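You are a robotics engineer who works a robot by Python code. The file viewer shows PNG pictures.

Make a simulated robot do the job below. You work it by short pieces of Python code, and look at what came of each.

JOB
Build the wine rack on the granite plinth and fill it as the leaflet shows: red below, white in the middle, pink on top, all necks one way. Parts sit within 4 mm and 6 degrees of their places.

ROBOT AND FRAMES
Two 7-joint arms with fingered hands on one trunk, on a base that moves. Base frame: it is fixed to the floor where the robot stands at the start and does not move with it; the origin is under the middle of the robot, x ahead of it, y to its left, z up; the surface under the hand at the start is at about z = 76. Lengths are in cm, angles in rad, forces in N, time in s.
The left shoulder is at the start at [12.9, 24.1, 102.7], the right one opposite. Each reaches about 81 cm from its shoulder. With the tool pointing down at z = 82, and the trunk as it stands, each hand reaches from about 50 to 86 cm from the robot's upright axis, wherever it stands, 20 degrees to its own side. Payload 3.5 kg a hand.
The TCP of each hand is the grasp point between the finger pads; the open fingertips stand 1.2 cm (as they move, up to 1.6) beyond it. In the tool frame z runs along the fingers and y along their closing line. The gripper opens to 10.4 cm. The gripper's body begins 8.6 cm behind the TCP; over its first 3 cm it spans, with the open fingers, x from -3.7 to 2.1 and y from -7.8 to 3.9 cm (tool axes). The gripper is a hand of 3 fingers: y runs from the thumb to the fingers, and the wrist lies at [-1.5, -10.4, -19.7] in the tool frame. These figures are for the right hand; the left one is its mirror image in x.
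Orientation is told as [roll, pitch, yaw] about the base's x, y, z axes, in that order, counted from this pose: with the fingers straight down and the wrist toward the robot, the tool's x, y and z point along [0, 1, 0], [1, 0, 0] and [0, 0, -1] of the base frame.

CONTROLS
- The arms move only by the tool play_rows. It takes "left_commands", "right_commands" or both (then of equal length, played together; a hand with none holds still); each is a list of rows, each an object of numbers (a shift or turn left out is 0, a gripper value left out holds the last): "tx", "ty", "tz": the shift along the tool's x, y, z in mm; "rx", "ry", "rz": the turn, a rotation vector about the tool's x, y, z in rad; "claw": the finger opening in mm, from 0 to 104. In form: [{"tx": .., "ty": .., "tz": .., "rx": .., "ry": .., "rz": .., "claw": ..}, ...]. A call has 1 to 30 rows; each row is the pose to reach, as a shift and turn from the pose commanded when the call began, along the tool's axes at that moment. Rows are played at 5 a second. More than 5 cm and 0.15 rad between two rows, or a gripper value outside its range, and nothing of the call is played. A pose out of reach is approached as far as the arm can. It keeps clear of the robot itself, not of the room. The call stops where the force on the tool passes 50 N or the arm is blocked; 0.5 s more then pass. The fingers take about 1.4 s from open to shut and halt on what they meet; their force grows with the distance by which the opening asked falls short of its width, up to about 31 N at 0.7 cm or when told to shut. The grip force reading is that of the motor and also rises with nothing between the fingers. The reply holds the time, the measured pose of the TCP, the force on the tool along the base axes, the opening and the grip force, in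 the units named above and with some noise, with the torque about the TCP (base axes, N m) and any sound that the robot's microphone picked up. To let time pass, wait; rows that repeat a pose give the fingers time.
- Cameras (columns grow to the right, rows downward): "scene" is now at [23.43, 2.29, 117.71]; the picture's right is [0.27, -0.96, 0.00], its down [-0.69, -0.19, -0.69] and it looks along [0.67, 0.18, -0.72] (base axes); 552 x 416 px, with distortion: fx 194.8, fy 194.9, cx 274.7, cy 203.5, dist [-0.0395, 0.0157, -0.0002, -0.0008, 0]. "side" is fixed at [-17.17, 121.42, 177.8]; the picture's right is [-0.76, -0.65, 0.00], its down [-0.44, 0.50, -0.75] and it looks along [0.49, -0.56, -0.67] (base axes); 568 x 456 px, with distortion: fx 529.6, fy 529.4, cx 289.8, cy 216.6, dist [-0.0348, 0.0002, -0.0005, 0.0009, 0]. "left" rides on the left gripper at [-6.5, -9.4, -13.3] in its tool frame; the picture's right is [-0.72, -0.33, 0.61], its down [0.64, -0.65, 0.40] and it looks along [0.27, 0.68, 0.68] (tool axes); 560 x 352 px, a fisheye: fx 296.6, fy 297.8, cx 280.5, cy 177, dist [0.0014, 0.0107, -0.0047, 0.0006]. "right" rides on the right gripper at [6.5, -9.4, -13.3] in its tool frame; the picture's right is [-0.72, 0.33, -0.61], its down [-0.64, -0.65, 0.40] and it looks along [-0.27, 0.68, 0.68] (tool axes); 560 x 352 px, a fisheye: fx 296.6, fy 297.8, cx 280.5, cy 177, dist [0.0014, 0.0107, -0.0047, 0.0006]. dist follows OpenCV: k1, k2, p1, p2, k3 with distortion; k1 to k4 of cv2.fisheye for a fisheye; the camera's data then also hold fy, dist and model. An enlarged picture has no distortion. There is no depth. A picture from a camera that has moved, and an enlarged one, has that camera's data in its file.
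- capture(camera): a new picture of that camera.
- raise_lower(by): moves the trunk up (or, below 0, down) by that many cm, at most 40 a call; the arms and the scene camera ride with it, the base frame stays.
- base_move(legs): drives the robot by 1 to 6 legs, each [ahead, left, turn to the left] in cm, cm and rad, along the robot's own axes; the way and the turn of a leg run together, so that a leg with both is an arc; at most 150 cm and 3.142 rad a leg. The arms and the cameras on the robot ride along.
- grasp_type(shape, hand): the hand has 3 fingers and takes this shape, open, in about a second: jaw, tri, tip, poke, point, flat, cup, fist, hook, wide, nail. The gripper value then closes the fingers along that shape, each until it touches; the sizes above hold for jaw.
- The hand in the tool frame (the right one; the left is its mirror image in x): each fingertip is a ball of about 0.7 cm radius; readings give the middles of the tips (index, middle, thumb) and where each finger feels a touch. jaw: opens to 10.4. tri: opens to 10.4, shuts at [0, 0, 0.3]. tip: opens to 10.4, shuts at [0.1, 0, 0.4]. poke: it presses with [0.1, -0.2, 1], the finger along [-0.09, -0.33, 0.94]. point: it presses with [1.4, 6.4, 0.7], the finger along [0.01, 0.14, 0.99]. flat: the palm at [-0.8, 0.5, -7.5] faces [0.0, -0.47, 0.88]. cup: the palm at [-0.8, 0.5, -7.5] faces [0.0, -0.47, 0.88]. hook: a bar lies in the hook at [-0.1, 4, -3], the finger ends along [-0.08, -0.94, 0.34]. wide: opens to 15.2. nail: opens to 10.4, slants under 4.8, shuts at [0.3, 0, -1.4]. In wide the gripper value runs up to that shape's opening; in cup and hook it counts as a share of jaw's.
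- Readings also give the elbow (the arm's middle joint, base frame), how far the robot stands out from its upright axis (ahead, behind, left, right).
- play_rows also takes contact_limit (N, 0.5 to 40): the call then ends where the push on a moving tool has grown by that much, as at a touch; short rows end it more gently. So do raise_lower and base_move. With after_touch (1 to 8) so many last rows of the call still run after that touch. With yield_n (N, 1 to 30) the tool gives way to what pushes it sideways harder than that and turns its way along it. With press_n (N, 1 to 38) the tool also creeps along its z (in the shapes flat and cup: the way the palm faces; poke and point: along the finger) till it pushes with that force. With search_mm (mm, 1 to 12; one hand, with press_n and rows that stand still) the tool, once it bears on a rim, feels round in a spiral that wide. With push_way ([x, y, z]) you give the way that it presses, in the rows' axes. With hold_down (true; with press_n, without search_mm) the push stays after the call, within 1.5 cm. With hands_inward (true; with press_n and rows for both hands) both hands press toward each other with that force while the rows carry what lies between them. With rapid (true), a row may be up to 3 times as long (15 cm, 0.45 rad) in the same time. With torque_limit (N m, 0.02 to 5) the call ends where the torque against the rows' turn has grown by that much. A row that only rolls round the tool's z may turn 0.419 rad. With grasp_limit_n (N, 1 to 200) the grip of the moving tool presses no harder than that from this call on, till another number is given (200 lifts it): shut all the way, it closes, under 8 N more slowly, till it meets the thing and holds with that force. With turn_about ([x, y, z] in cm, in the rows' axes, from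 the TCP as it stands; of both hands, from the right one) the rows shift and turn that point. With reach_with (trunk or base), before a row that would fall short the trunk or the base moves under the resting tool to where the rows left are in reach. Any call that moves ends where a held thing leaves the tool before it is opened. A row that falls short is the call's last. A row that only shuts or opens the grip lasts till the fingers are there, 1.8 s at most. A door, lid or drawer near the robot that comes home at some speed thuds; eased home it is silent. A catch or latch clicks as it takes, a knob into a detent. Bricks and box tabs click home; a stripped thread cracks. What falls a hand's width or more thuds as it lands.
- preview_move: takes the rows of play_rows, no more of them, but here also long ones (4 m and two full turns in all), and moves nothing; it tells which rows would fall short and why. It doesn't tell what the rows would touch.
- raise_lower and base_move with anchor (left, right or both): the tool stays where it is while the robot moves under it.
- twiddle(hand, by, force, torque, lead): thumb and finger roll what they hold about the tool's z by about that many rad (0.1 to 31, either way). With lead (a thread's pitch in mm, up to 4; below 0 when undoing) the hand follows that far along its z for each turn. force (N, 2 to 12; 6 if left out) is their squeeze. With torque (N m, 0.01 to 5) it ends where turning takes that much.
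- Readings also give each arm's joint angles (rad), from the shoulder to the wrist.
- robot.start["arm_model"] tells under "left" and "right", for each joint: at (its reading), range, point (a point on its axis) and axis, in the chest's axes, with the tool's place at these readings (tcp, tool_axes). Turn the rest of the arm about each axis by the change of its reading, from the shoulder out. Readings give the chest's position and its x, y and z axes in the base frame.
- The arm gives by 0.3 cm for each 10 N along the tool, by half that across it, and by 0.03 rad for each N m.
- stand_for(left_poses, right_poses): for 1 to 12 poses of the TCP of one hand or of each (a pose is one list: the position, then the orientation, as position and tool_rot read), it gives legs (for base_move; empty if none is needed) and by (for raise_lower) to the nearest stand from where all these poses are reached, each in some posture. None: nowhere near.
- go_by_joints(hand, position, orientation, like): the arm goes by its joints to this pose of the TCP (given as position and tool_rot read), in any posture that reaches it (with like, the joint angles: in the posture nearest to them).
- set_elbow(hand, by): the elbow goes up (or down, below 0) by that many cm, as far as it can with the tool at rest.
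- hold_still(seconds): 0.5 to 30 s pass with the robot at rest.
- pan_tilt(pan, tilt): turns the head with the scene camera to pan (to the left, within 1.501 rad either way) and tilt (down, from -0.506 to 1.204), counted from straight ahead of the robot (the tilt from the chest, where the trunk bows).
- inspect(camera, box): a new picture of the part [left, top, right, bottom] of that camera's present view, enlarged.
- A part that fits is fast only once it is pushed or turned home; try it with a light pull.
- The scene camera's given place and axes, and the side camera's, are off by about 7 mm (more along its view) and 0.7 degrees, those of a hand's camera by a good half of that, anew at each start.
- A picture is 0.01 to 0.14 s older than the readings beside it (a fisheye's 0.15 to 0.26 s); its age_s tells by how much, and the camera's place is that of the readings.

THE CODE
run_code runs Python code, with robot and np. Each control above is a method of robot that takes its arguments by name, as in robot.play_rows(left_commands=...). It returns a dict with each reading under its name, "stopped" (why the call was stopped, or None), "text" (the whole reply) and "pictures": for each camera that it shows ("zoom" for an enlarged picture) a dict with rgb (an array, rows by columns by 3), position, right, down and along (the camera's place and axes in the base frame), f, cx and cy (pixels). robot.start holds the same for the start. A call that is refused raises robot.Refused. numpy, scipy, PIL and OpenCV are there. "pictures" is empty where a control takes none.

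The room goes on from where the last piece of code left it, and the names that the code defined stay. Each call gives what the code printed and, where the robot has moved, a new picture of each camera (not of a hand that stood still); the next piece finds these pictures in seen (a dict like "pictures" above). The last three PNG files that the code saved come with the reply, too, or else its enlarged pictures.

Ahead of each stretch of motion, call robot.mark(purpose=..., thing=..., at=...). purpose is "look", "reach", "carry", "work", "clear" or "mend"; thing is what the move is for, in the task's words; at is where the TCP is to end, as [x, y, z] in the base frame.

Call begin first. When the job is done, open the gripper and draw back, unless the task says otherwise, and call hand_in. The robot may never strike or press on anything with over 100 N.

Request:
begin()

```text
The code runs in /workdir/runs/start0.
clock: 0.0
left_position: [34.2, 45.3, 105.94]
left_tool_rot: [-0.001, 0.0, 0.001]
left_contact_force: [0.3, 0.5, 0.5]
left_moment: [0.05, 0.01, -0.02]
left_grip_width: 10.39
left_grip_force: 0.0
left_shape: jaw
left_fingertips: [[-0.63, 5.82, 0.32], [1.06, 5.93, 0.44], [-0.04, -5.87, 0.15]]
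left_joint angles: [-0.168, 1.421, 1.6, 2.096, 1.761, -2.011, 0.417]
left_elbow: [12.24, 54.24, 101.2]
right_position: [49.83, 7.3, 110.44]
right_tool_rot: [0.0, 0.0, 0.0]
right_contact_force: [-0.2, -0.3, -0.3]
right_moment: [0.03, 0.0, 0.0]
right_grip_width: 10.36
right_grip_force: 0.0
right_shape: jaw
right_fingertips: [[0.58, 5.78, 0.3], [-1.09, 5.88, 0.38], [0.06, -5.83, 0.18]]
right_joint angles: [2.309, -0.099, -1.086, 1.381, 1.234, -2.011, 1.351]
right_elbow: [39.48, -18.43, 116.62]
trunk travel left (down, up): [-12.8, 62.6]
robot x, y, heading: [0.31, -0.31, 0.0]
stands out: [57.4, 24.0, 60.3, 29.8]
chest position: [11.1, 0.05, 103.43]
chest axes: [[0.9524, 0.0, -0.305], [0.0, 1.0, 0.0], [0.305, 0.0, 0.9524]]
head pan, tilt: [0.271, 0.805]
at 0 s; pictures: scene, right, left, side
```

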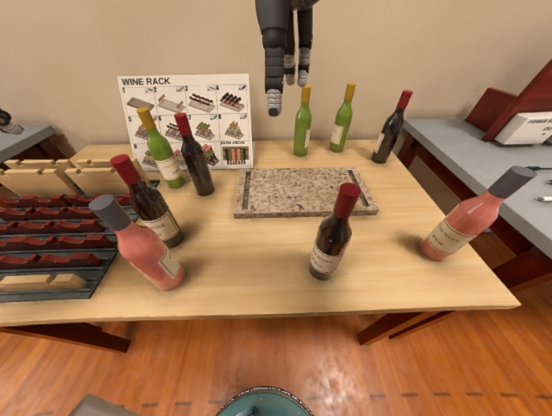

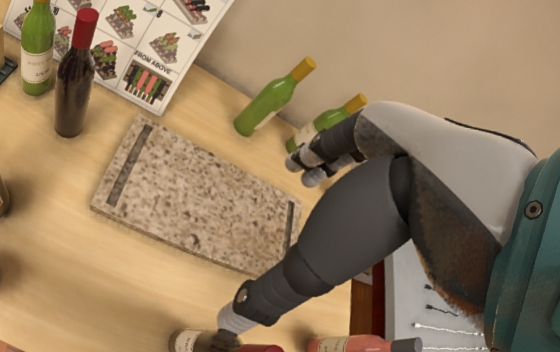

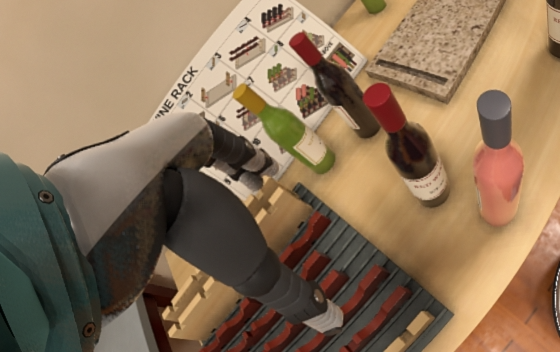

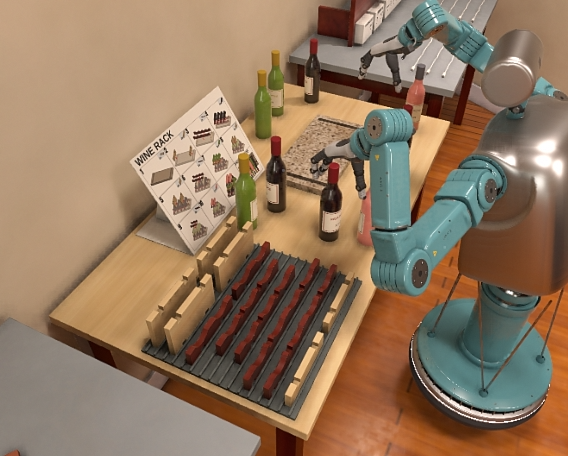

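```python
from PIL import Image
import cv2, os
print(robot.start.keys())
print(robot.start['arm_model'])
def save(p,name,scale=1):
    im=Image.fromarray(p['rgb'])
    if scale!=1: im=im.resize((int(im.width*scale),int(im.height*scale)),Image.LANCZOS)
    im.save(name)
r=robot.inspect(camera='scene',box=[110,68,260,178]); print(r['text'], {k:(v if k!='rgb' else v.shape) for k,v in r['pictures']['zoom'].items()})
save(r['pictures']['zoom'],'a.png')
r=robot.inspect(camera='side',box=[125,80,275,260]); save(r['pictures']['zoom'],'b.png')
r=robot.inspect(camera='side',box=[135,205,375,425]); save(r['pictures']['zoom'],'c.png')
```

```text
dict_keys(['stopped', 'text', 'clock', 'left_position', 'left_tool_rot', 'left_contact_force', 'left_moment', 'left_grip_width', 'left_grip_force', 'left_shape', 'left_fingertips', 'left_joint angles', 'left_elbow', 'right_position', 'right_tool_rot', 'right_contact_force', 'right_moment', 'right_grip_width', 'right_grip_force', 'right_shape', 'right_fingertips', 'right_joint angles', 'right_elbow', 'trunk travel left (down, up)', 'robot x, y, heading', 'stands out', 'chest position', 'chest axes', 'head pan, tilt', 'pictures', 'arm_model'])
{'left': {'at': [-0.16773, 1.4214, 1.60029, 2.09579, 1.76156, -2.0101, 0.41713], 'range': [[-1.15192, 2.96706], [-0.40143, 2.56563], [-2.56563, 2.56563], [0.03491, 2.51327], [-2.86234, 2.86234], [-2.00713, 2.00713], [-3.00197, 3.00197]], 'point': [[2.0, 17.35, 0.0], [2.0, 24.05, 0.0], [1.78, 33.0, -1.33], [1.64, 54.3, -1.61], [2.94, 53.71, 7.64], [5.4, 46.77, 25.08], [9.89, 46.77, 21.9]], 'axis': [[0.0, -1.0, 0.0], [0.986, 0.0, -0.167], [0.0249, -0.9888, 0.1468], [0.9904, 0.0044, -0.1382], [-0.1302, 0.3667, -0.9212], [-0.2336, -0.9143, -0.331], [-0.8167, -0.0002, 0.577]], 'slides': [False, False, False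, False, False, False, False], 'tcp': [21.36, 45.26, 9.48], 'tool_axes': [[-0.0001, 1.0, 0.0001], [0.9523, 0.0001, 0.305], [0.305, 0.0002, -0.9523]]}, 'right': {'at': [2.30994, -0.09983, -1.08612, 1.38003, 1.23342, -2.0101, 1.35036], 'range': [[-1.15192, 2.96706], [-0.40143, 2.56563], [-2.56563, 2.56563], [0.03491, 2.51327], [-2.86234, 2.86234], [-2.00713, 2.00713], [-3.00197, 3.00197]], 'point': [[2.0, -17.35, 0.0], [2.0, -24.05, 0.0], [8.65, -23.15, 6.06], [23.09, -18.52, 21.03], [23.3, -10.85, 26.4], [18.89, 5.87, 34.1], [23.39, 5.87, 30.92]], 'axis': [[0.0, -1.0, 0.0], [0.6736, 0.0, -0.7391], [0.7354, 0.0996, 0.6703], [-0.5617, -0.4636, 0.6852], [-0.2327, 0.8833, 0.4069], [0.5632, -0.2187, 0.7968], [0.8166, -0.0004, -0.5772]], 'slides': [False, False, False, False, False, False, False], 'tcp': [34.85, 7.38, 18.5], 'tool_axes': [[0.0003, 1.0, -0.0001], [0.9524, -0.0003, 0.3048], [0.3048, -0.0002, -0.9524]]}}
3.59 times; it has an f, cx and cy of its own {'position': array([ 23.43,   2.29, 117.71]), 'right': array([ 0.2665, -0.9638,  0.    ]), 'down': array([-0.6945, -0.192 , -0.6934]), 'along': array([ 0.6683,  0.1848, -0.7206]), 'f': 699.3, 'cx': 604.7, 'cy': 503.1, 'age_s': 0.03, 'rgb': (417, 552, 3)}
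at 0 s; pictures: a.png, b.png, c.png
```

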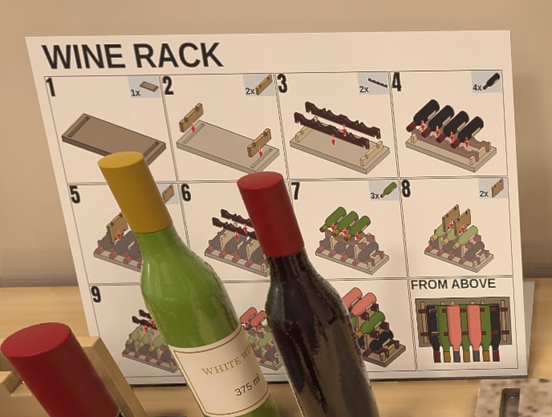

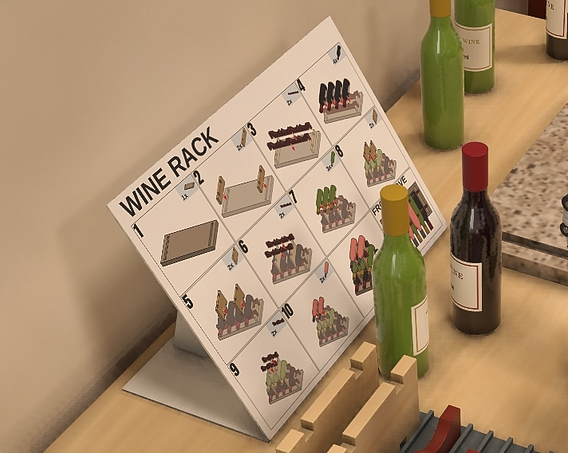

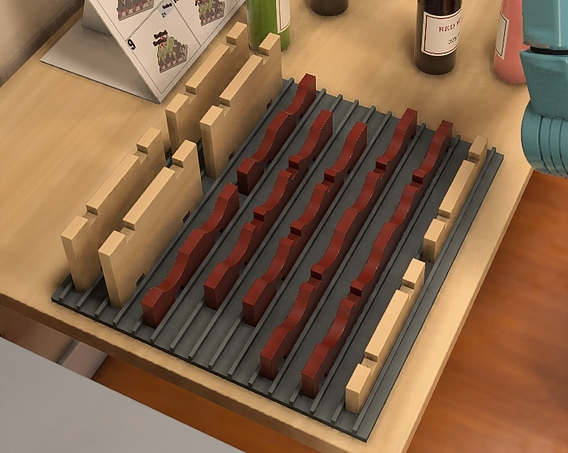

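```python
def zoom(cam,box,name=None,scale=1):
    r=robot.inspect(camera=cam,box=box); p=r['pictures']['zoom']
    if name: save(p,name,scale)
    return p
zoom('scene',[120,84,190,136],'a.png',2)
zoom('scene',[184,84,254,136],'b.png',2)
zoom('scene',[184,120,254,172],'c.png',2)
```

```text
at 0 s; pictures: a.png, b.png, c.png
```

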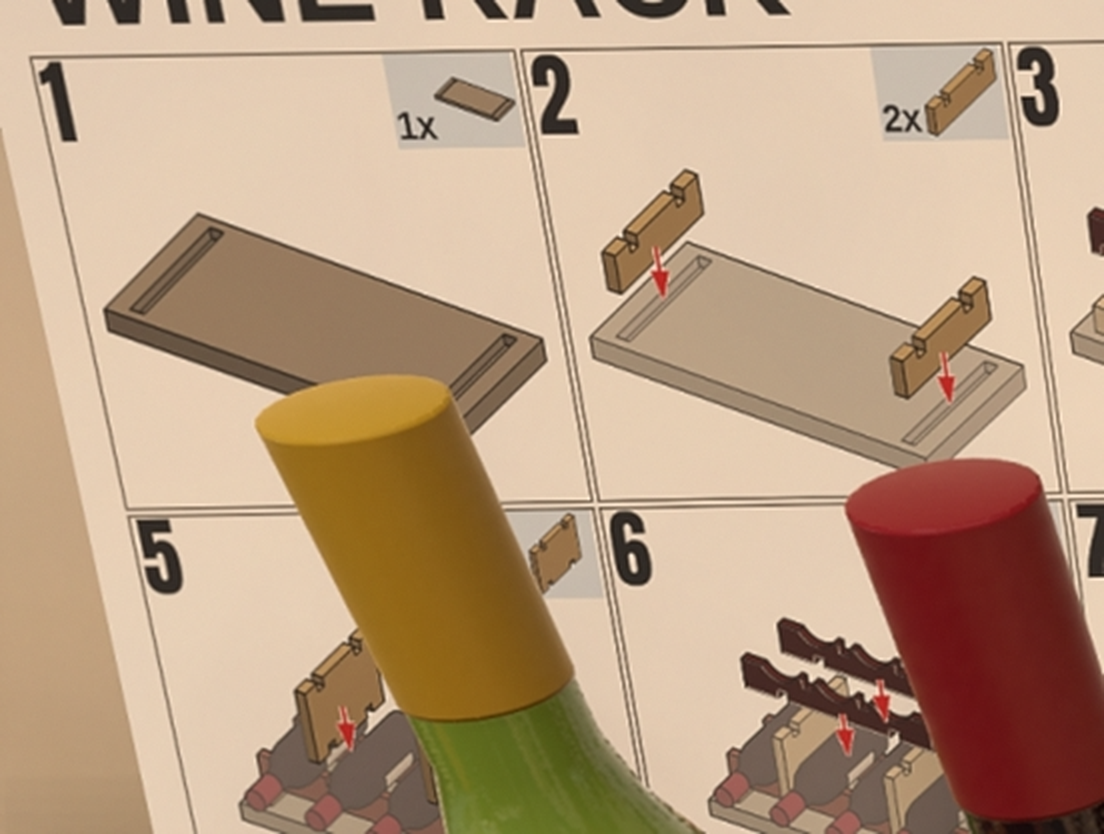

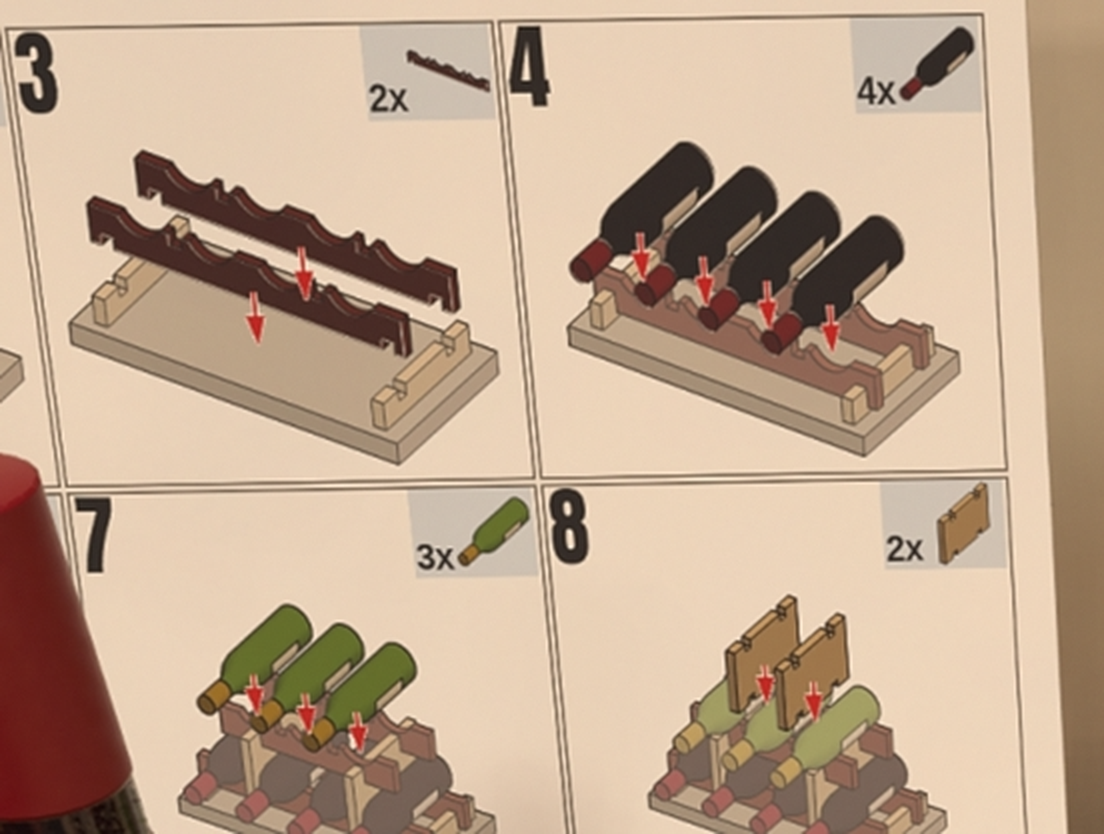

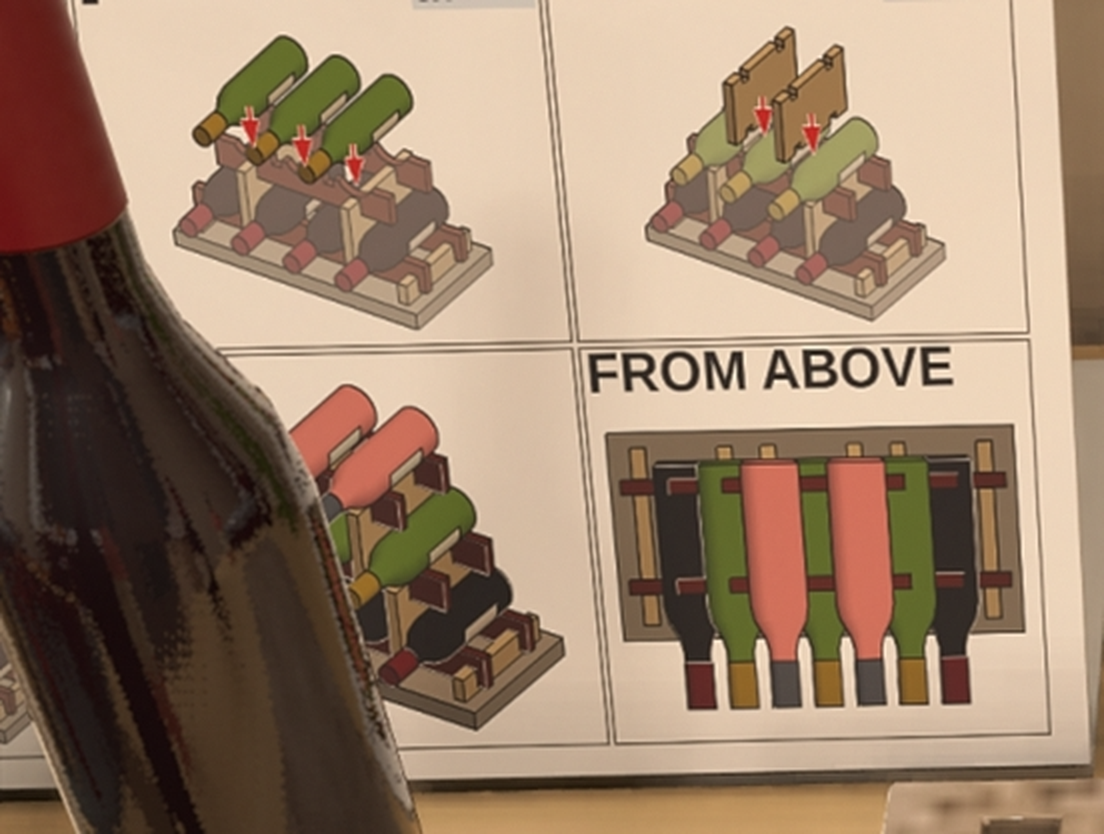

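```python
zoom('side',[160,175,240,250],'a.png',2)
zoom('side',[170,100,260,190],'b.png',2)
zoom('left',[190,0,370,140],'c.png',2)
```

```text
at 0 s; pictures: a.png, b.png, c.png
```

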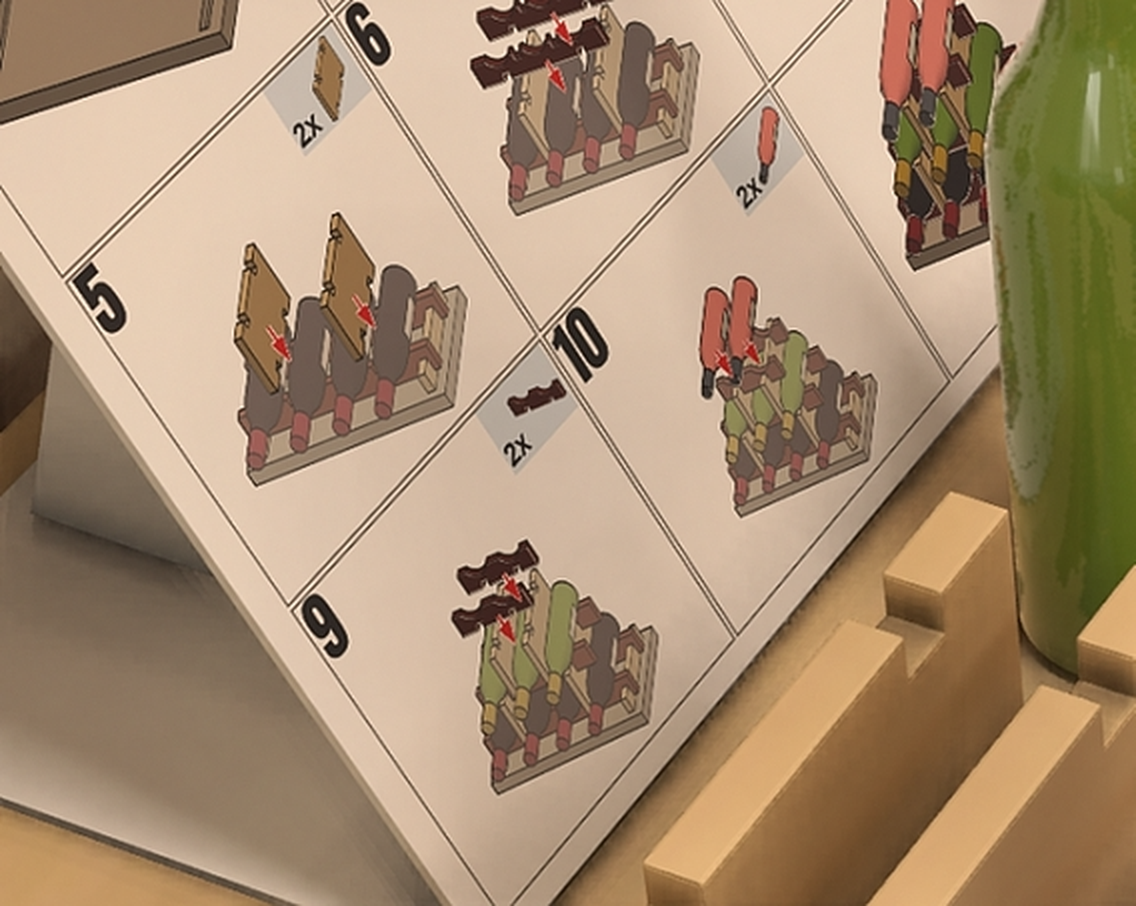

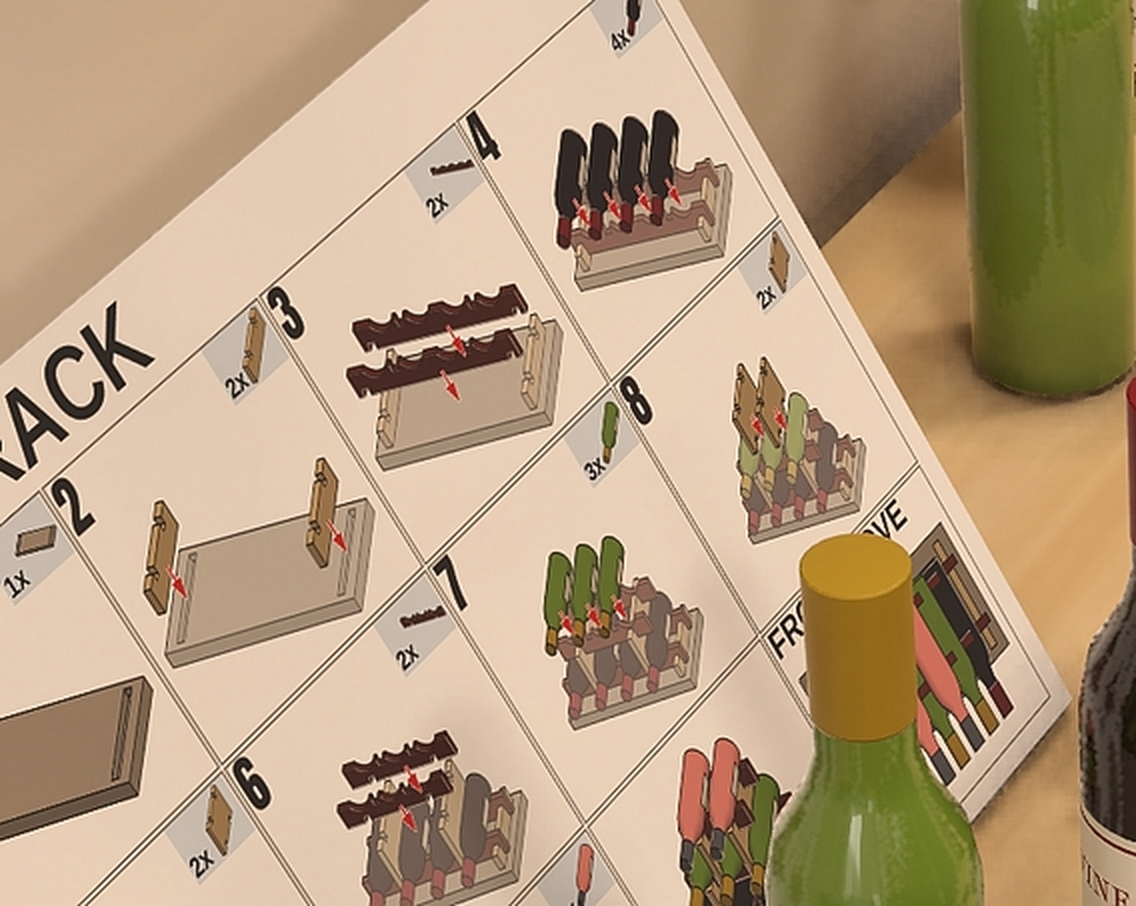

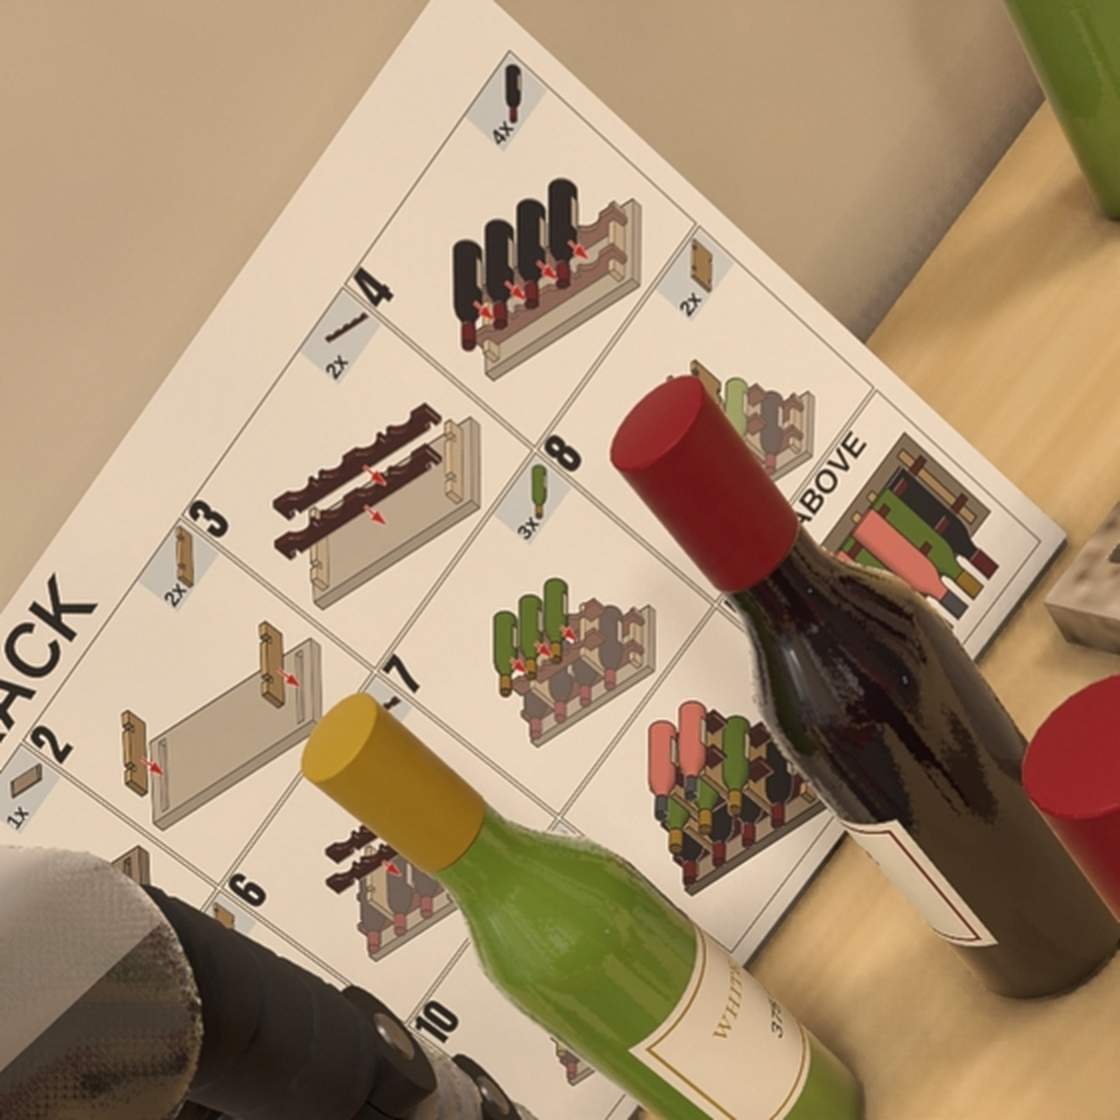

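```python
zp=zoom('scene',[225,130,390,250],'a.png',2)
zt=zoom('scene',[0,140,170,310],'b.png',2)
zs=zoom('side',[240,30,450,260],'c.png',2)
for z in (zp,zt,zs): print({k:(v if k!='rgb' else v.shape) for k,v in z.items()})
print({k:(v if k!='rgb' else v.shape) for k,v in robot.start['pictures']['scene'].items()})
print({k:(v if k!='rgb' else v.shape) for k,v in robot.start['pictures']['left'].items()})
```

```text
{'position': array([ 23.43,   2.29, 117.71]), 'right': array([ 0.2665, -0.9638,  0.    ]), 'down': array([-0.6945, -0.192 , -0.6934]), 'along': array([ 0.6683,  0.1848, -0.7206]), 'f': 642.4, 'cx': 164.9, 'cy': 253.8, 'age_s': 0.03, 'rgb': (417, 552, 3)}
{'position': array([ 23.43,   2.29, 117.71]), 'right': array([ 0.2665, -0.9638,  0.    ]), 'down': array([-0.6945, -0.192 , -0.6934]), 'along': array([ 0.6683,  0.1848, -0.7206]), 'f': 467.2, 'cx': 697.0, 'cy': 155.6, 'age_s': 0.03, 'rgb': (417, 552, 3)}
{'position': array([-17.17, 121.42, 177.8 ]), 'right': array([-0.7557, -0.6549,  0.    ]), 'down': array([-0.4366,  0.5038, -0.7454]), 'along': array([ 0.4882, -0.5633, -0.6666]), 'f': 1036.8, 'cx': 175.2, 'cy': 367.7, 'age_s': 0.073, 'rgb': (453, 568, 3)}
{'position': array([ 23.43,   2.29, 117.71]), 'right': array([ 0.2665, -0.9638,  0.    ]), 'down': array([-0.6945, -0.192 , -0.6934]), 'along': array([ 0.6683,  0.1848, -0.7206]), 'f': 194.8, 'cx': 274.7, 'cy': 203.5, 'fy': 194.9, 'dist': array([-0.0395,  0.0157, -0.0002, -0.0008,  0.    ]), 'model': 'radial', 'age_s': 0.03, 'rgb': (416, 552, 3)}
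{'position': array([ 24.69,  39.02, 119.14]), 'right': array([-0.3259, -0.72  , -0.6127]), 'down': array([-0.6536,  0.6398, -0.4042]), 'along': array([ 0.6831,  0.2687, -0.6791]), 'f': 296.6, 'cx': 280.5, 'cy': 177.0, 'fy': 297.8, 'dist': array([ 0.0014,  0.0107, -0.0047,  0.0006]), 'model': 'fisheye', 'age_s': 0.255, 'rgb': (352, 560, 3)}
at 0 s; pictures: a.png, b.png, c.png
```

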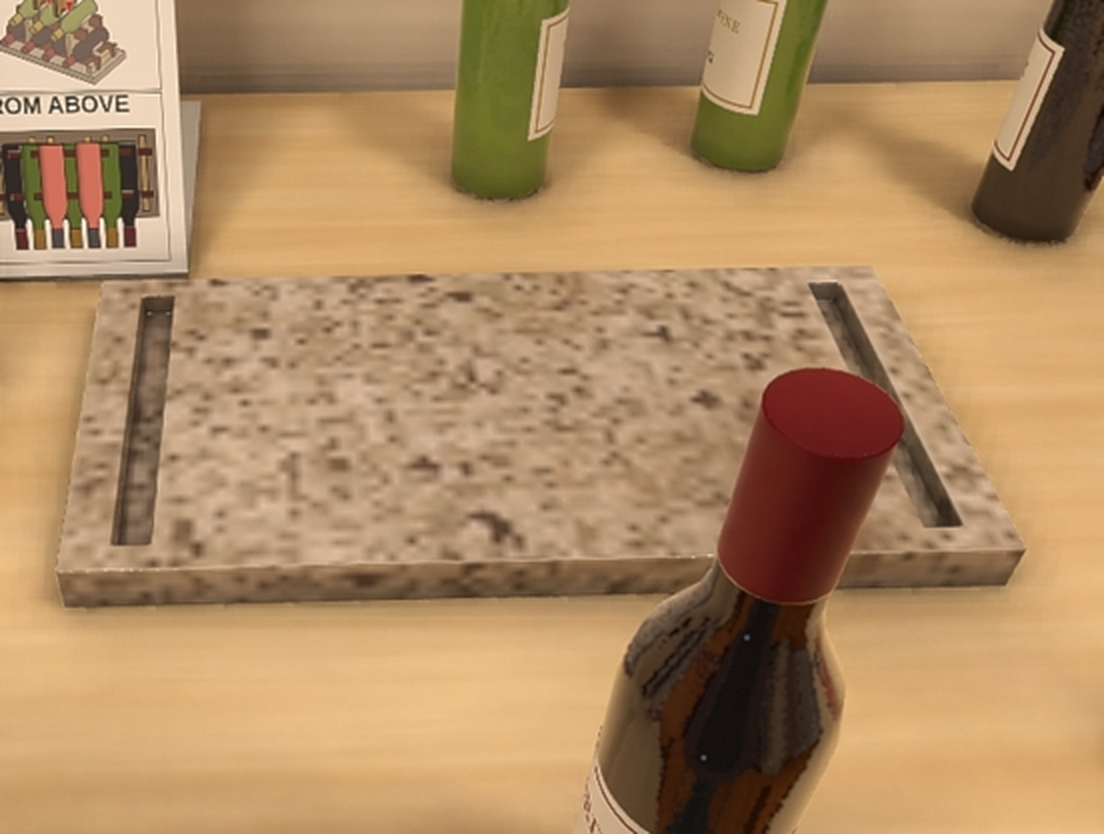

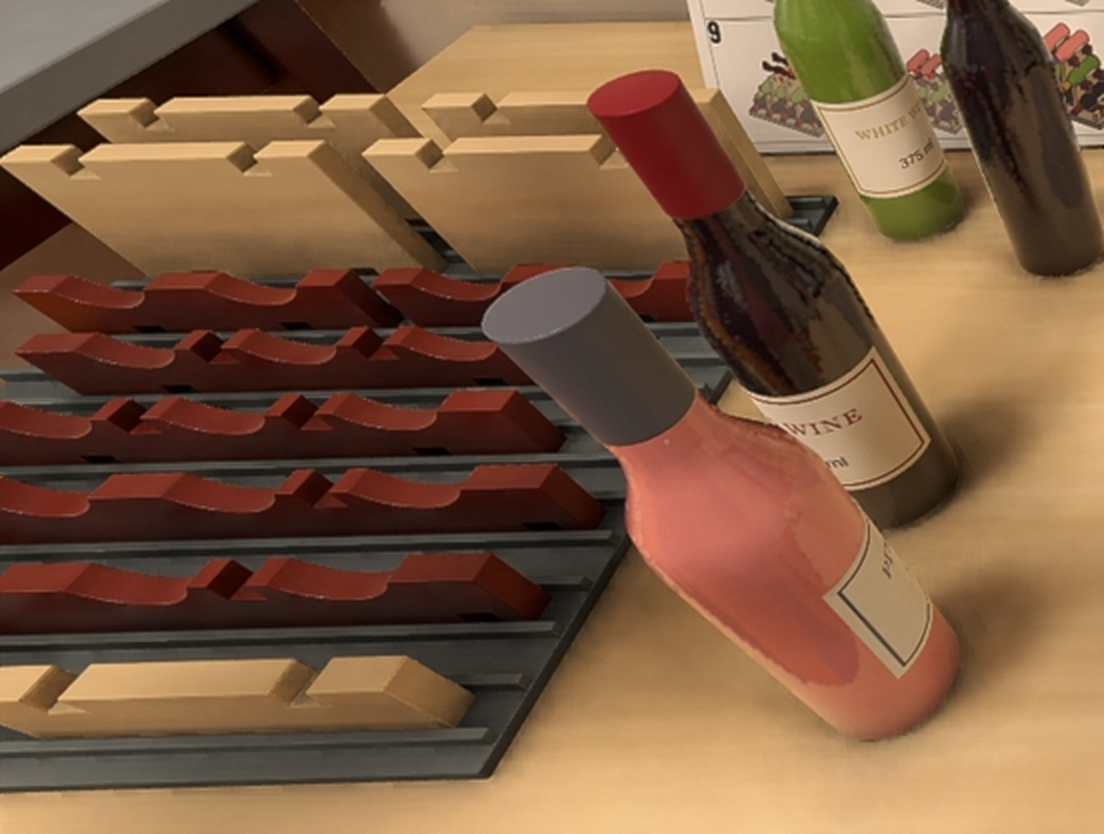

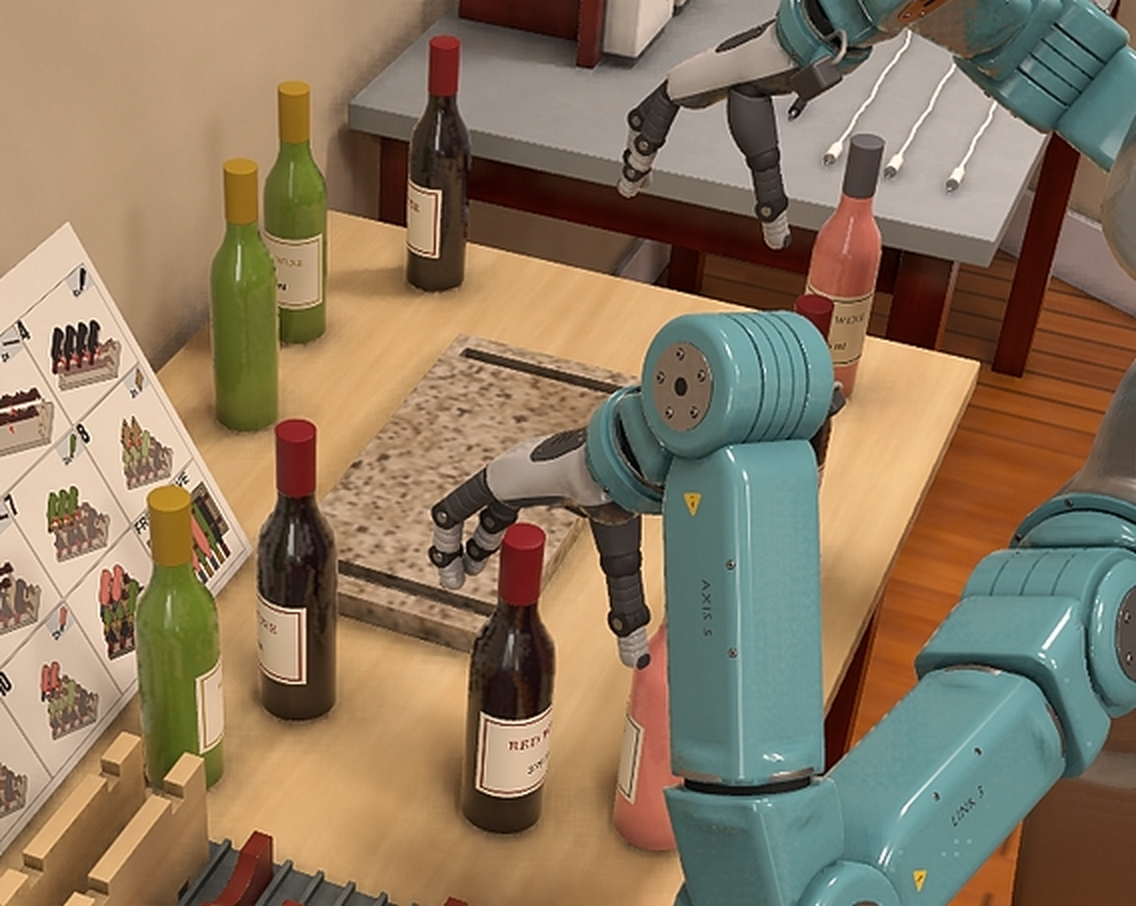

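```python
lib = r'''
import numpy as np, cv2, pickle
from PIL import Image, ImageDraw
from scipy.spatial.transform import Rotation as Rot
from scipy.optimize import least_squares
np.set_printoptions(precision=3,suppress=True,linewidth=170)
def camR(p):
    R=np.array([p['right'],p['down'],p['along']],float).T
    u,s,vt=np.linalg.svd(R); return u@vt
def proj_c(p,C):
    C=np.atleast_2d(C); m=p.get('model'); fy=p.get('fy',p['f'])
    if m=='fisheye':
        r=np.hypot(C[:,0],C[:,1])+1e-12; th=np.arctan2(r,C[:,2]); k=p['dist']
        td=th*(1+k[0]*th**2+k[1]*th**4+k[2]*th**6+k[3]*th**8); x=C[:,0]/r*td; y=C[:,1]/r*td
    else:
        z=np.where(C[:,2]>1e-6,C[:,2],1e-6); x=C[:,0]/z; y=C[:,1]/z
        if m=='radial':
            k=p['dist']; r2=x*x+y*y; d=1+k[0]*r2+k[1]*r2**2+k[4]*r2**3
            x,y=x*d+2*k[2]*x*y+k[3]*(r2+2*x*x), y*d+k[2]*(r2+2*y*y)+2*k[3]*x*y
    return np.c_[p['f']*x+p['cx'],fy*y+p['cy']]
def proj(p,P):
    P=np.atleast_2d(np.asarray(P,float)); return proj_c(p,(P-p['position'])@camR(p))
def ray_c(p,uv):
    uv=np.atleast_2d(np.asarray(uv,float)); m=p.get('model'); fy=p.get('fy',p['f'])
    K=np.array([[p['f'],0,p['cx']],[0,fy,p['cy']],[0,0,1.]])
    if m=='fisheye':
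        x=(uv[:,0]-p['cx'])/p['f']; y=(uv[:,1]-p['cy'])/fy; td=np.hypot(x,y)+1e-12; th=td.copy(); k=p['dist']
        for i in range(20): th=td/(1+k[0]*th**2+k[1]*th**4+k[2]*th**6+k[3]*th**8)
        d=np.c_[x/td*np.sin(th),y/td*np.sin(th),np.cos(th)]
    elif m=='radial':
        n=cv2.undistortPointsIter(uv[:,None,:],K,np.array(p['dist']),None,None,(3,50,1e-9))[:,0]; d=np.c_[n,np.ones(len(n))]
    else: d=np.c_[(uv[:,0]-p['cx'])/p['f'],(uv[:,1]-p['cy'])/fy,np.ones(len(uv))]
    return d/np.linalg.norm(d,axis=1)[:,None]
def ray(p,uv): return ray_c(p,uv)@camR(p).T
def onz(p,uv,z):
    d=ray(p,uv); o=np.array(p['position']); return o+d*((z-o[2])/d[:,2])[:,None]
def tri(obs):
    A=np.zeros((3,3));b=np.zeros(3);L=[]
    for p,uv in obs:
        d=ray(p,uv)[0];M=np.eye(3)-np.outer(d,d);A+=M;b+=M@p['position'];L.append((M,p['position']))
    X=np.linalg.solve(A,b); return X,np.array([np.linalg.norm(M@(X-o)) for M,o in L])
def meta(p): return {k:(v if k!='rgb' else v.shape) for k,v in p.items()}
'''
open('lib0.py','w').write(lib); exec(lib)
S0={k:robot.start['pictures'][k] for k in robot.start['pictures']}
print(meta(zoom('left',[300,0,400,80])))
print(meta(zoom('left',[300,0,360,60])))
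print(meta(zoom('scene',[225,160,285,210])))
print(meta(zoom('side',[225,160,285,210])))
print(onz(S0['scene'],[[234,213],[378,209],[240,169],[357,167]],78))
print(onz(S0['scene'],[[519,306],[0,325],[90,298]],76))
print(onz(S0['side'],[[50,314],[307,438],[449,121],[295,418],[141,350],[363,281]],76))
import time; t=time.time(); zoom('side',[225,160,285,210]); print(time.time()-t)
```

```text
{'position': array([ 24.69,  39.02, 119.14]), 'right': array([-0.326, -0.72 , -0.613]), 'down': array([-0.654,  0.64 , -0.404]), 'along': array([ 0.683,  0.269, -0.679]), 'f': 1334.8, 'cx': -91.4, 'cy': 986.2, 'age_s': 0.255, 'rgb': (560, 560, 3)}
{'position': array([ 24.69,  39.02, 119.14]), 'right': array([-0.326, -0.72 , -0.613]), 'down': array([-0.654,  0.64 , -0.404]), 'along': array([ 0.683,  0.269, -0.679]), 'f': 2005.5, 'cx': -103.2, 'cy': 1391.3, 'age_s': 0.255, 'rgb': (560, 560, 3)}
{'position': array([ 23.43,   2.29, 117.71]), 'right': array([ 0.267, -0.964,  0.   ]), 'down': array([-0.695, -0.192, -0.693]), 'along': array([ 0.668,  0.185, -0.721]), 'f': 1619.4, 'cx': 440.2, 'cy': 363.0, 'age_s': 0.03, 'rgb': (417, 552, 3)}
{'position': array([-17.17, 121.42, 177.8 ]), 'right': array([-0.756, -0.655,  0.   ]), 'down': array([-0.437,  0.504, -0.745]), 'along': array([ 0.488, -0.563, -0.667]), 'f': 4790.3, 'cx': 598.9, 'cy': 512.5, 'age_s': 0.073, 'rgb': (453, 568, 3)}
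[[ 53.888  22.137  78.   ]
 [ 65.875 -15.821  78.   ]
 [ 72.865  28.263  78.   ]
 [ 84.92  -10.491  78.   ]]
[[ 47.731 -41.722  76.   ]
 [ 18.278  53.81   76.   ]
 [ 25.969  42.405  76.   ]]
[[ 77.991  99.909  76.   ]
 [ 11.878  82.747  76.   ]
 [ 47.821 -41.755  76.   ]
 [ 16.391  81.105  76.   ]
 [ 53.167  91.625  76.   ]
 [ 27.247  41.78   76.   ]]
0.20835304260253906
at 0 s; pictures: 016_zoom.png, 017_zoom.png, 018_zoom.png
```

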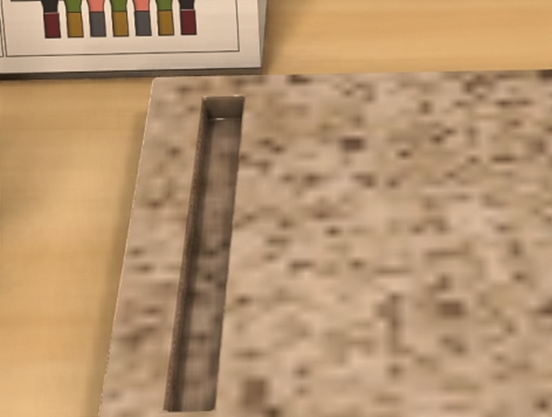

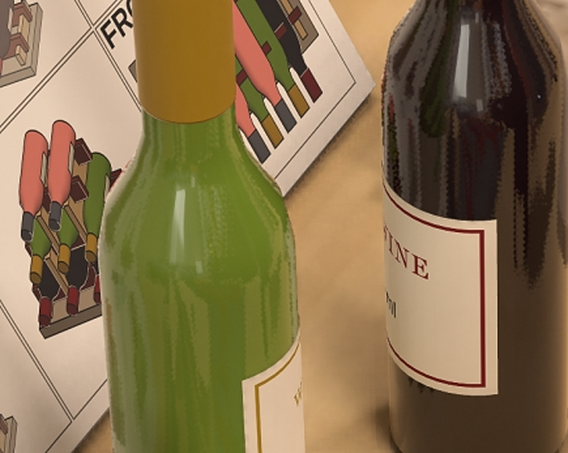

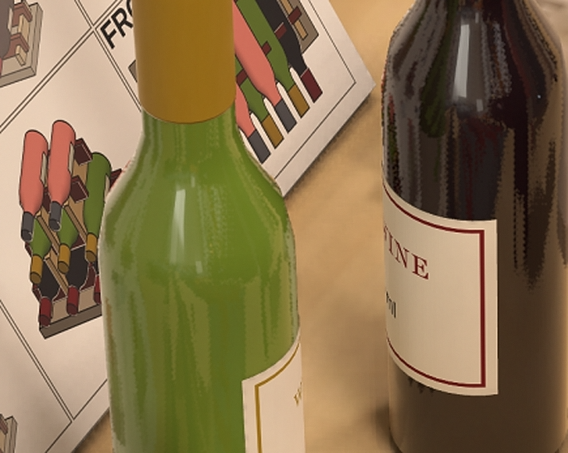

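```python
lib = r'''
BASE={'scene':dict(f=194.8,fy=194.9,cx=274.7,cy=203.5,dist=np.array([-0.0395,0.0157,-0.0002,-0.0008,0]),model='radial',W=552,H=416),
'side':dict(f=529.6,fy=529.4,cx=289.8,cy=216.6,dist=np.array([-0.0348,0.0002,-0.0005,0.0009,0]),model='radial',W=568,H=456),
'left':dict(f=296.6,fy=297.8,cx=280.5,cy=177.,dist=np.array([0.0014,0.0107,-0.0047,0.0006]),model='fisheye',W=560,H=352)}
BASE['right']=BASE['left']
def hires(cam,box=None,k=5):
    b=BASE[cam]
    if box is None: box=[0,0,b['W'],b['H']]
    box=[max(0,box[0]),max(0,box[1]),min(b['W'],box[2]),min(b['H'],box[3])]
    tw,th=(b['W']/k,b['H']/k) if cam in('scene','side') else (b['W']/k,b['W']/k)
    nx=int(np.ceil((box[2]-box[0])/(tw*0.92)));ny=int(np.ceil((box[3]-box[1])/(th*0.92)))
    xs=np.linspace(box[0],box[2],nx+1);ys=np.linspace(box[1],box[3],ny+1);T=[]
    for i in range(nx):
        for j in range(ny):
            bx=[max(0,int(xs[i]-3)),max(0,int(ys[j]-3)),min(b['W'],int(xs[i+1]+4)),min(b['H'],int(ys[j+1]+4))]
            T.append(robot.inspect(camera=cam,box=bx)['pictures']['zoom'])
    F=b['f']*k
    e=np.array([[x,y] for x in np.linspace(box[0],box[2],9) for y in np.linspace(box[1],box[3],9)])
    d=ray_c(b,e);n=d[:,:2]/d[:,2:]; lo=np.clip(n.min(0),-1.7,1.7);hi=np.clip(n.max(0),-1.7,1.7)
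    W,H=((hi-lo)*F).astype(int);cx,cy=-lo*F
    acc=np.zeros((H,W,3),np.float32);wt=np.zeros((H,W),np.float32)
    for t in T:
        s=F/t['f'];h,w=t['rgb'].shape[:2]
        x0=max(0,int(cx-s*t['cx'])-2);y0=max(0,int(cy-s*t['cy'])-2);x1=min(W,int(cx+s*(w-t['cx']))+2);y1=min(H,int(cy+s*(h-t['cy']))+2)
        if x1<=x0 or y1<=y0: continue
        M=np.array([[s,0,cx-s*t['cx']-x0],[0,s,cy-s*t['cy']-y0]])
        im=cv2.warpAffine(t['rgb'],M,(x1-x0,y1-y0),flags=cv2.INTER_CUBIC,borderMode=cv2.BORDER_REPLICATE).astype(np.float32)
        yy,xx=np.mgrid[:h,:w];m=np.minimum(np.minimum(xx,w-1-xx),np.minimum(yy,h-1-yy)).astype(np.float32);m=np.clip(m-1,0,20)**2*s**-2
        m=cv2.warpAffine(m.astype(np.float32),M,(x1-x0,y1-y0))
        acc[y0:y1,x0:x1]+=im*m[...,None];wt[y0:y1,x0:x1]+=m
    out={q:np.mean([t[q] for t in T],0) for q in('position','right','down','along')}
    out.update(f=F,cx=cx,cy=cy,rgb=np.clip(acc/np.maximum(wt,1e-6)[...,None],0,255).astype(np.uint8),cam=cam)
    return out
def show(p,box=None,name='a.png',size=1100,lines=None,pts=None,grid=False,gain=1.0):
    im=p['rgb'];H,W=im.shape[:2]
    if box is None: box=[0,0,W,H]
    x0,y0,x1,y1=[int(round(v)) for v in box];s=size/max(x1-x0,y1-y0)
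    M=np.array([[s,0,-s*x0],[0,s,-s*y0]])
    src=im if s>=0.8 else cv2.GaussianBlur(im,(0,0),0.4/s)
    o=cv2.warpAffine(src,M,(int((x1-x0)*s),int((y1-y0)*s)),flags=cv2.INTER_CUBIC)
    if gain!=1: o=(255*(o/255.)**(1/gain)).astype(np.uint8)
    o=np.ascontiguousarray(o)
    tf=lambda uv:((np.atleast_2d(uv)-[x0,y0])*s)
    if grid:
        st=grid if grid>1 else 100
        for x in range(-(-x0//st)*st,x1,st):
            X=int((x-x0)*s);cv2.line(o,(X,0),(X,12),(0,255,255),1);cv2.putText(o,str(x),(X+2,22),0,0.4,(0,255,255),1)
            for y in range(-(-y0//st)*st,y1,st): cv2.drawMarker(o,(X,int((y-y0)*s)),(0,255,255),0,5,1)
        for y in range(-(-y0//st)*st,y1,st):
            Y=int((y-y0)*s);cv2.putText(o,str(y),(2,Y+4),0,0.4,(0,255,255),1)
    for L in (lines or []):
        col=(0,255,255)
        if isinstance(L,tuple): L,col=L
        L=np.asarray(L,float);q=tf(proj(p,L) if L.shape[1]==3 else L)
        if np.abs(q).max()<1e5: cv2.polylines(o,[(q*16).astype(np.int32)],False,col,1,cv2.LINE_AA,4)
    if pts is not None:
        pts=np.atleast_2d(np.asarray(pts,float))
        for q in tf(proj(p,pts) if pts.shape[1]==3 else pts):
            if np.abs(q).max()<1e5: cv2.circle(o,tuple((q*16).astype(int)),40,(0,0,255),1,cv2.LINE_AA,4)
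    if name: Image.fromarray(o).save(name)
    return o
def ortho(p,O,U,V,ur,vr,res=0.04):
    u=np.arange(ur[0],ur[1],res);v=np.arange(vr[0],vr[1],res);uu,vv=np.meshgrid(u,v)
    P=np.asarray(O,float)+uu.reshape(-1,1)*np.asarray(U)+vv.reshape(-1,1)*np.asarray(V)
    q=proj(p,P).astype(np.float32).reshape(len(v),len(u),2)
    return cv2.remap(p['rgb'],q[...,0],q[...,1],cv2.INTER_CUBIC)
'''
open('lib1.py','w').write(lib); exec(lib)
t=time.time()
H0={'scene':hires('scene',[0,60,552,340],6),'side':hires('side',[40,20,470,445],5),'left':hires('left',None,4),'right':hires('right',[0,0,440,352],4)}
print(time.time()-t)
for k in H0: print(k,meta(H0[k]))
pickle.dump(H0,open('H0.pkl','wb'))
show(H0['scene'],name='a.png',size=1500,grid=200);show(H0['left'],name='b.png',size=1400,grid=200);show(H0['right'],name='c.png',size=1400,grid=200)
```

```text
49.72757291793823
scene {'position': array([ 23.43,   2.29, 117.71]), 'right': array([ 0.267, -0.964,  0.   ]), 'down': array([-0.695, -0.192, -0.693]), 'along': array([ 0.668,  0.185, -0.721]), 'f': 1168.8000000000002, 'cx': np.float64(1668.022821043736), 'cy': np.float64(882.696679989812), 'rgb': (1723, 3360, 3), 'cam': 'scene'}
side {'position': array([-17.17, 121.42, 177.8 ]), 'right': array([-0.756, -0.655,  0.   ]), 'down': array([-0.437,  0.504, -0.745]), 'along': array([ 0.488, -0.563, -0.667]), 'f': 2648.0, 'cx': np.float64(1270.294774442295), 'cy': np.float64(996.1769280705417), 'rgb': (2157, 2180, 3), 'cam': 'side'}
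left {'position': array([ 24.69,  39.02, 119.14]), 'right': array([-0.326, -0.72 , -0.613]), 'down': array([-0.654,  0.64 , -0.404]), 'along': array([ 0.683,  0.269, -0.679]), 'f': 1186.4, 'cx': np.float64(2000.3779365304622), 'cy': np.float64(1257.184187159353), 'rgb': (2493, 3985, 3), 'cam': 'left'}
right {'position': array([ 40.41,  13.9 , 123.68]), 'right': array([ 0.327, -0.718,  0.614]), 'down': array([-0.653, -0.642, -0.402]), 'along': array([ 0.683, -0.269, -0.679]), 'f': 1186.4, 'cx': np.float64(2000.3779365304622), 'cy': np.float64(1257.184187159353), 'rgb': (2493, 2817, 3), 'cam': 'right'}
at 0 s; pictures: a.png, b.png, c.png
```

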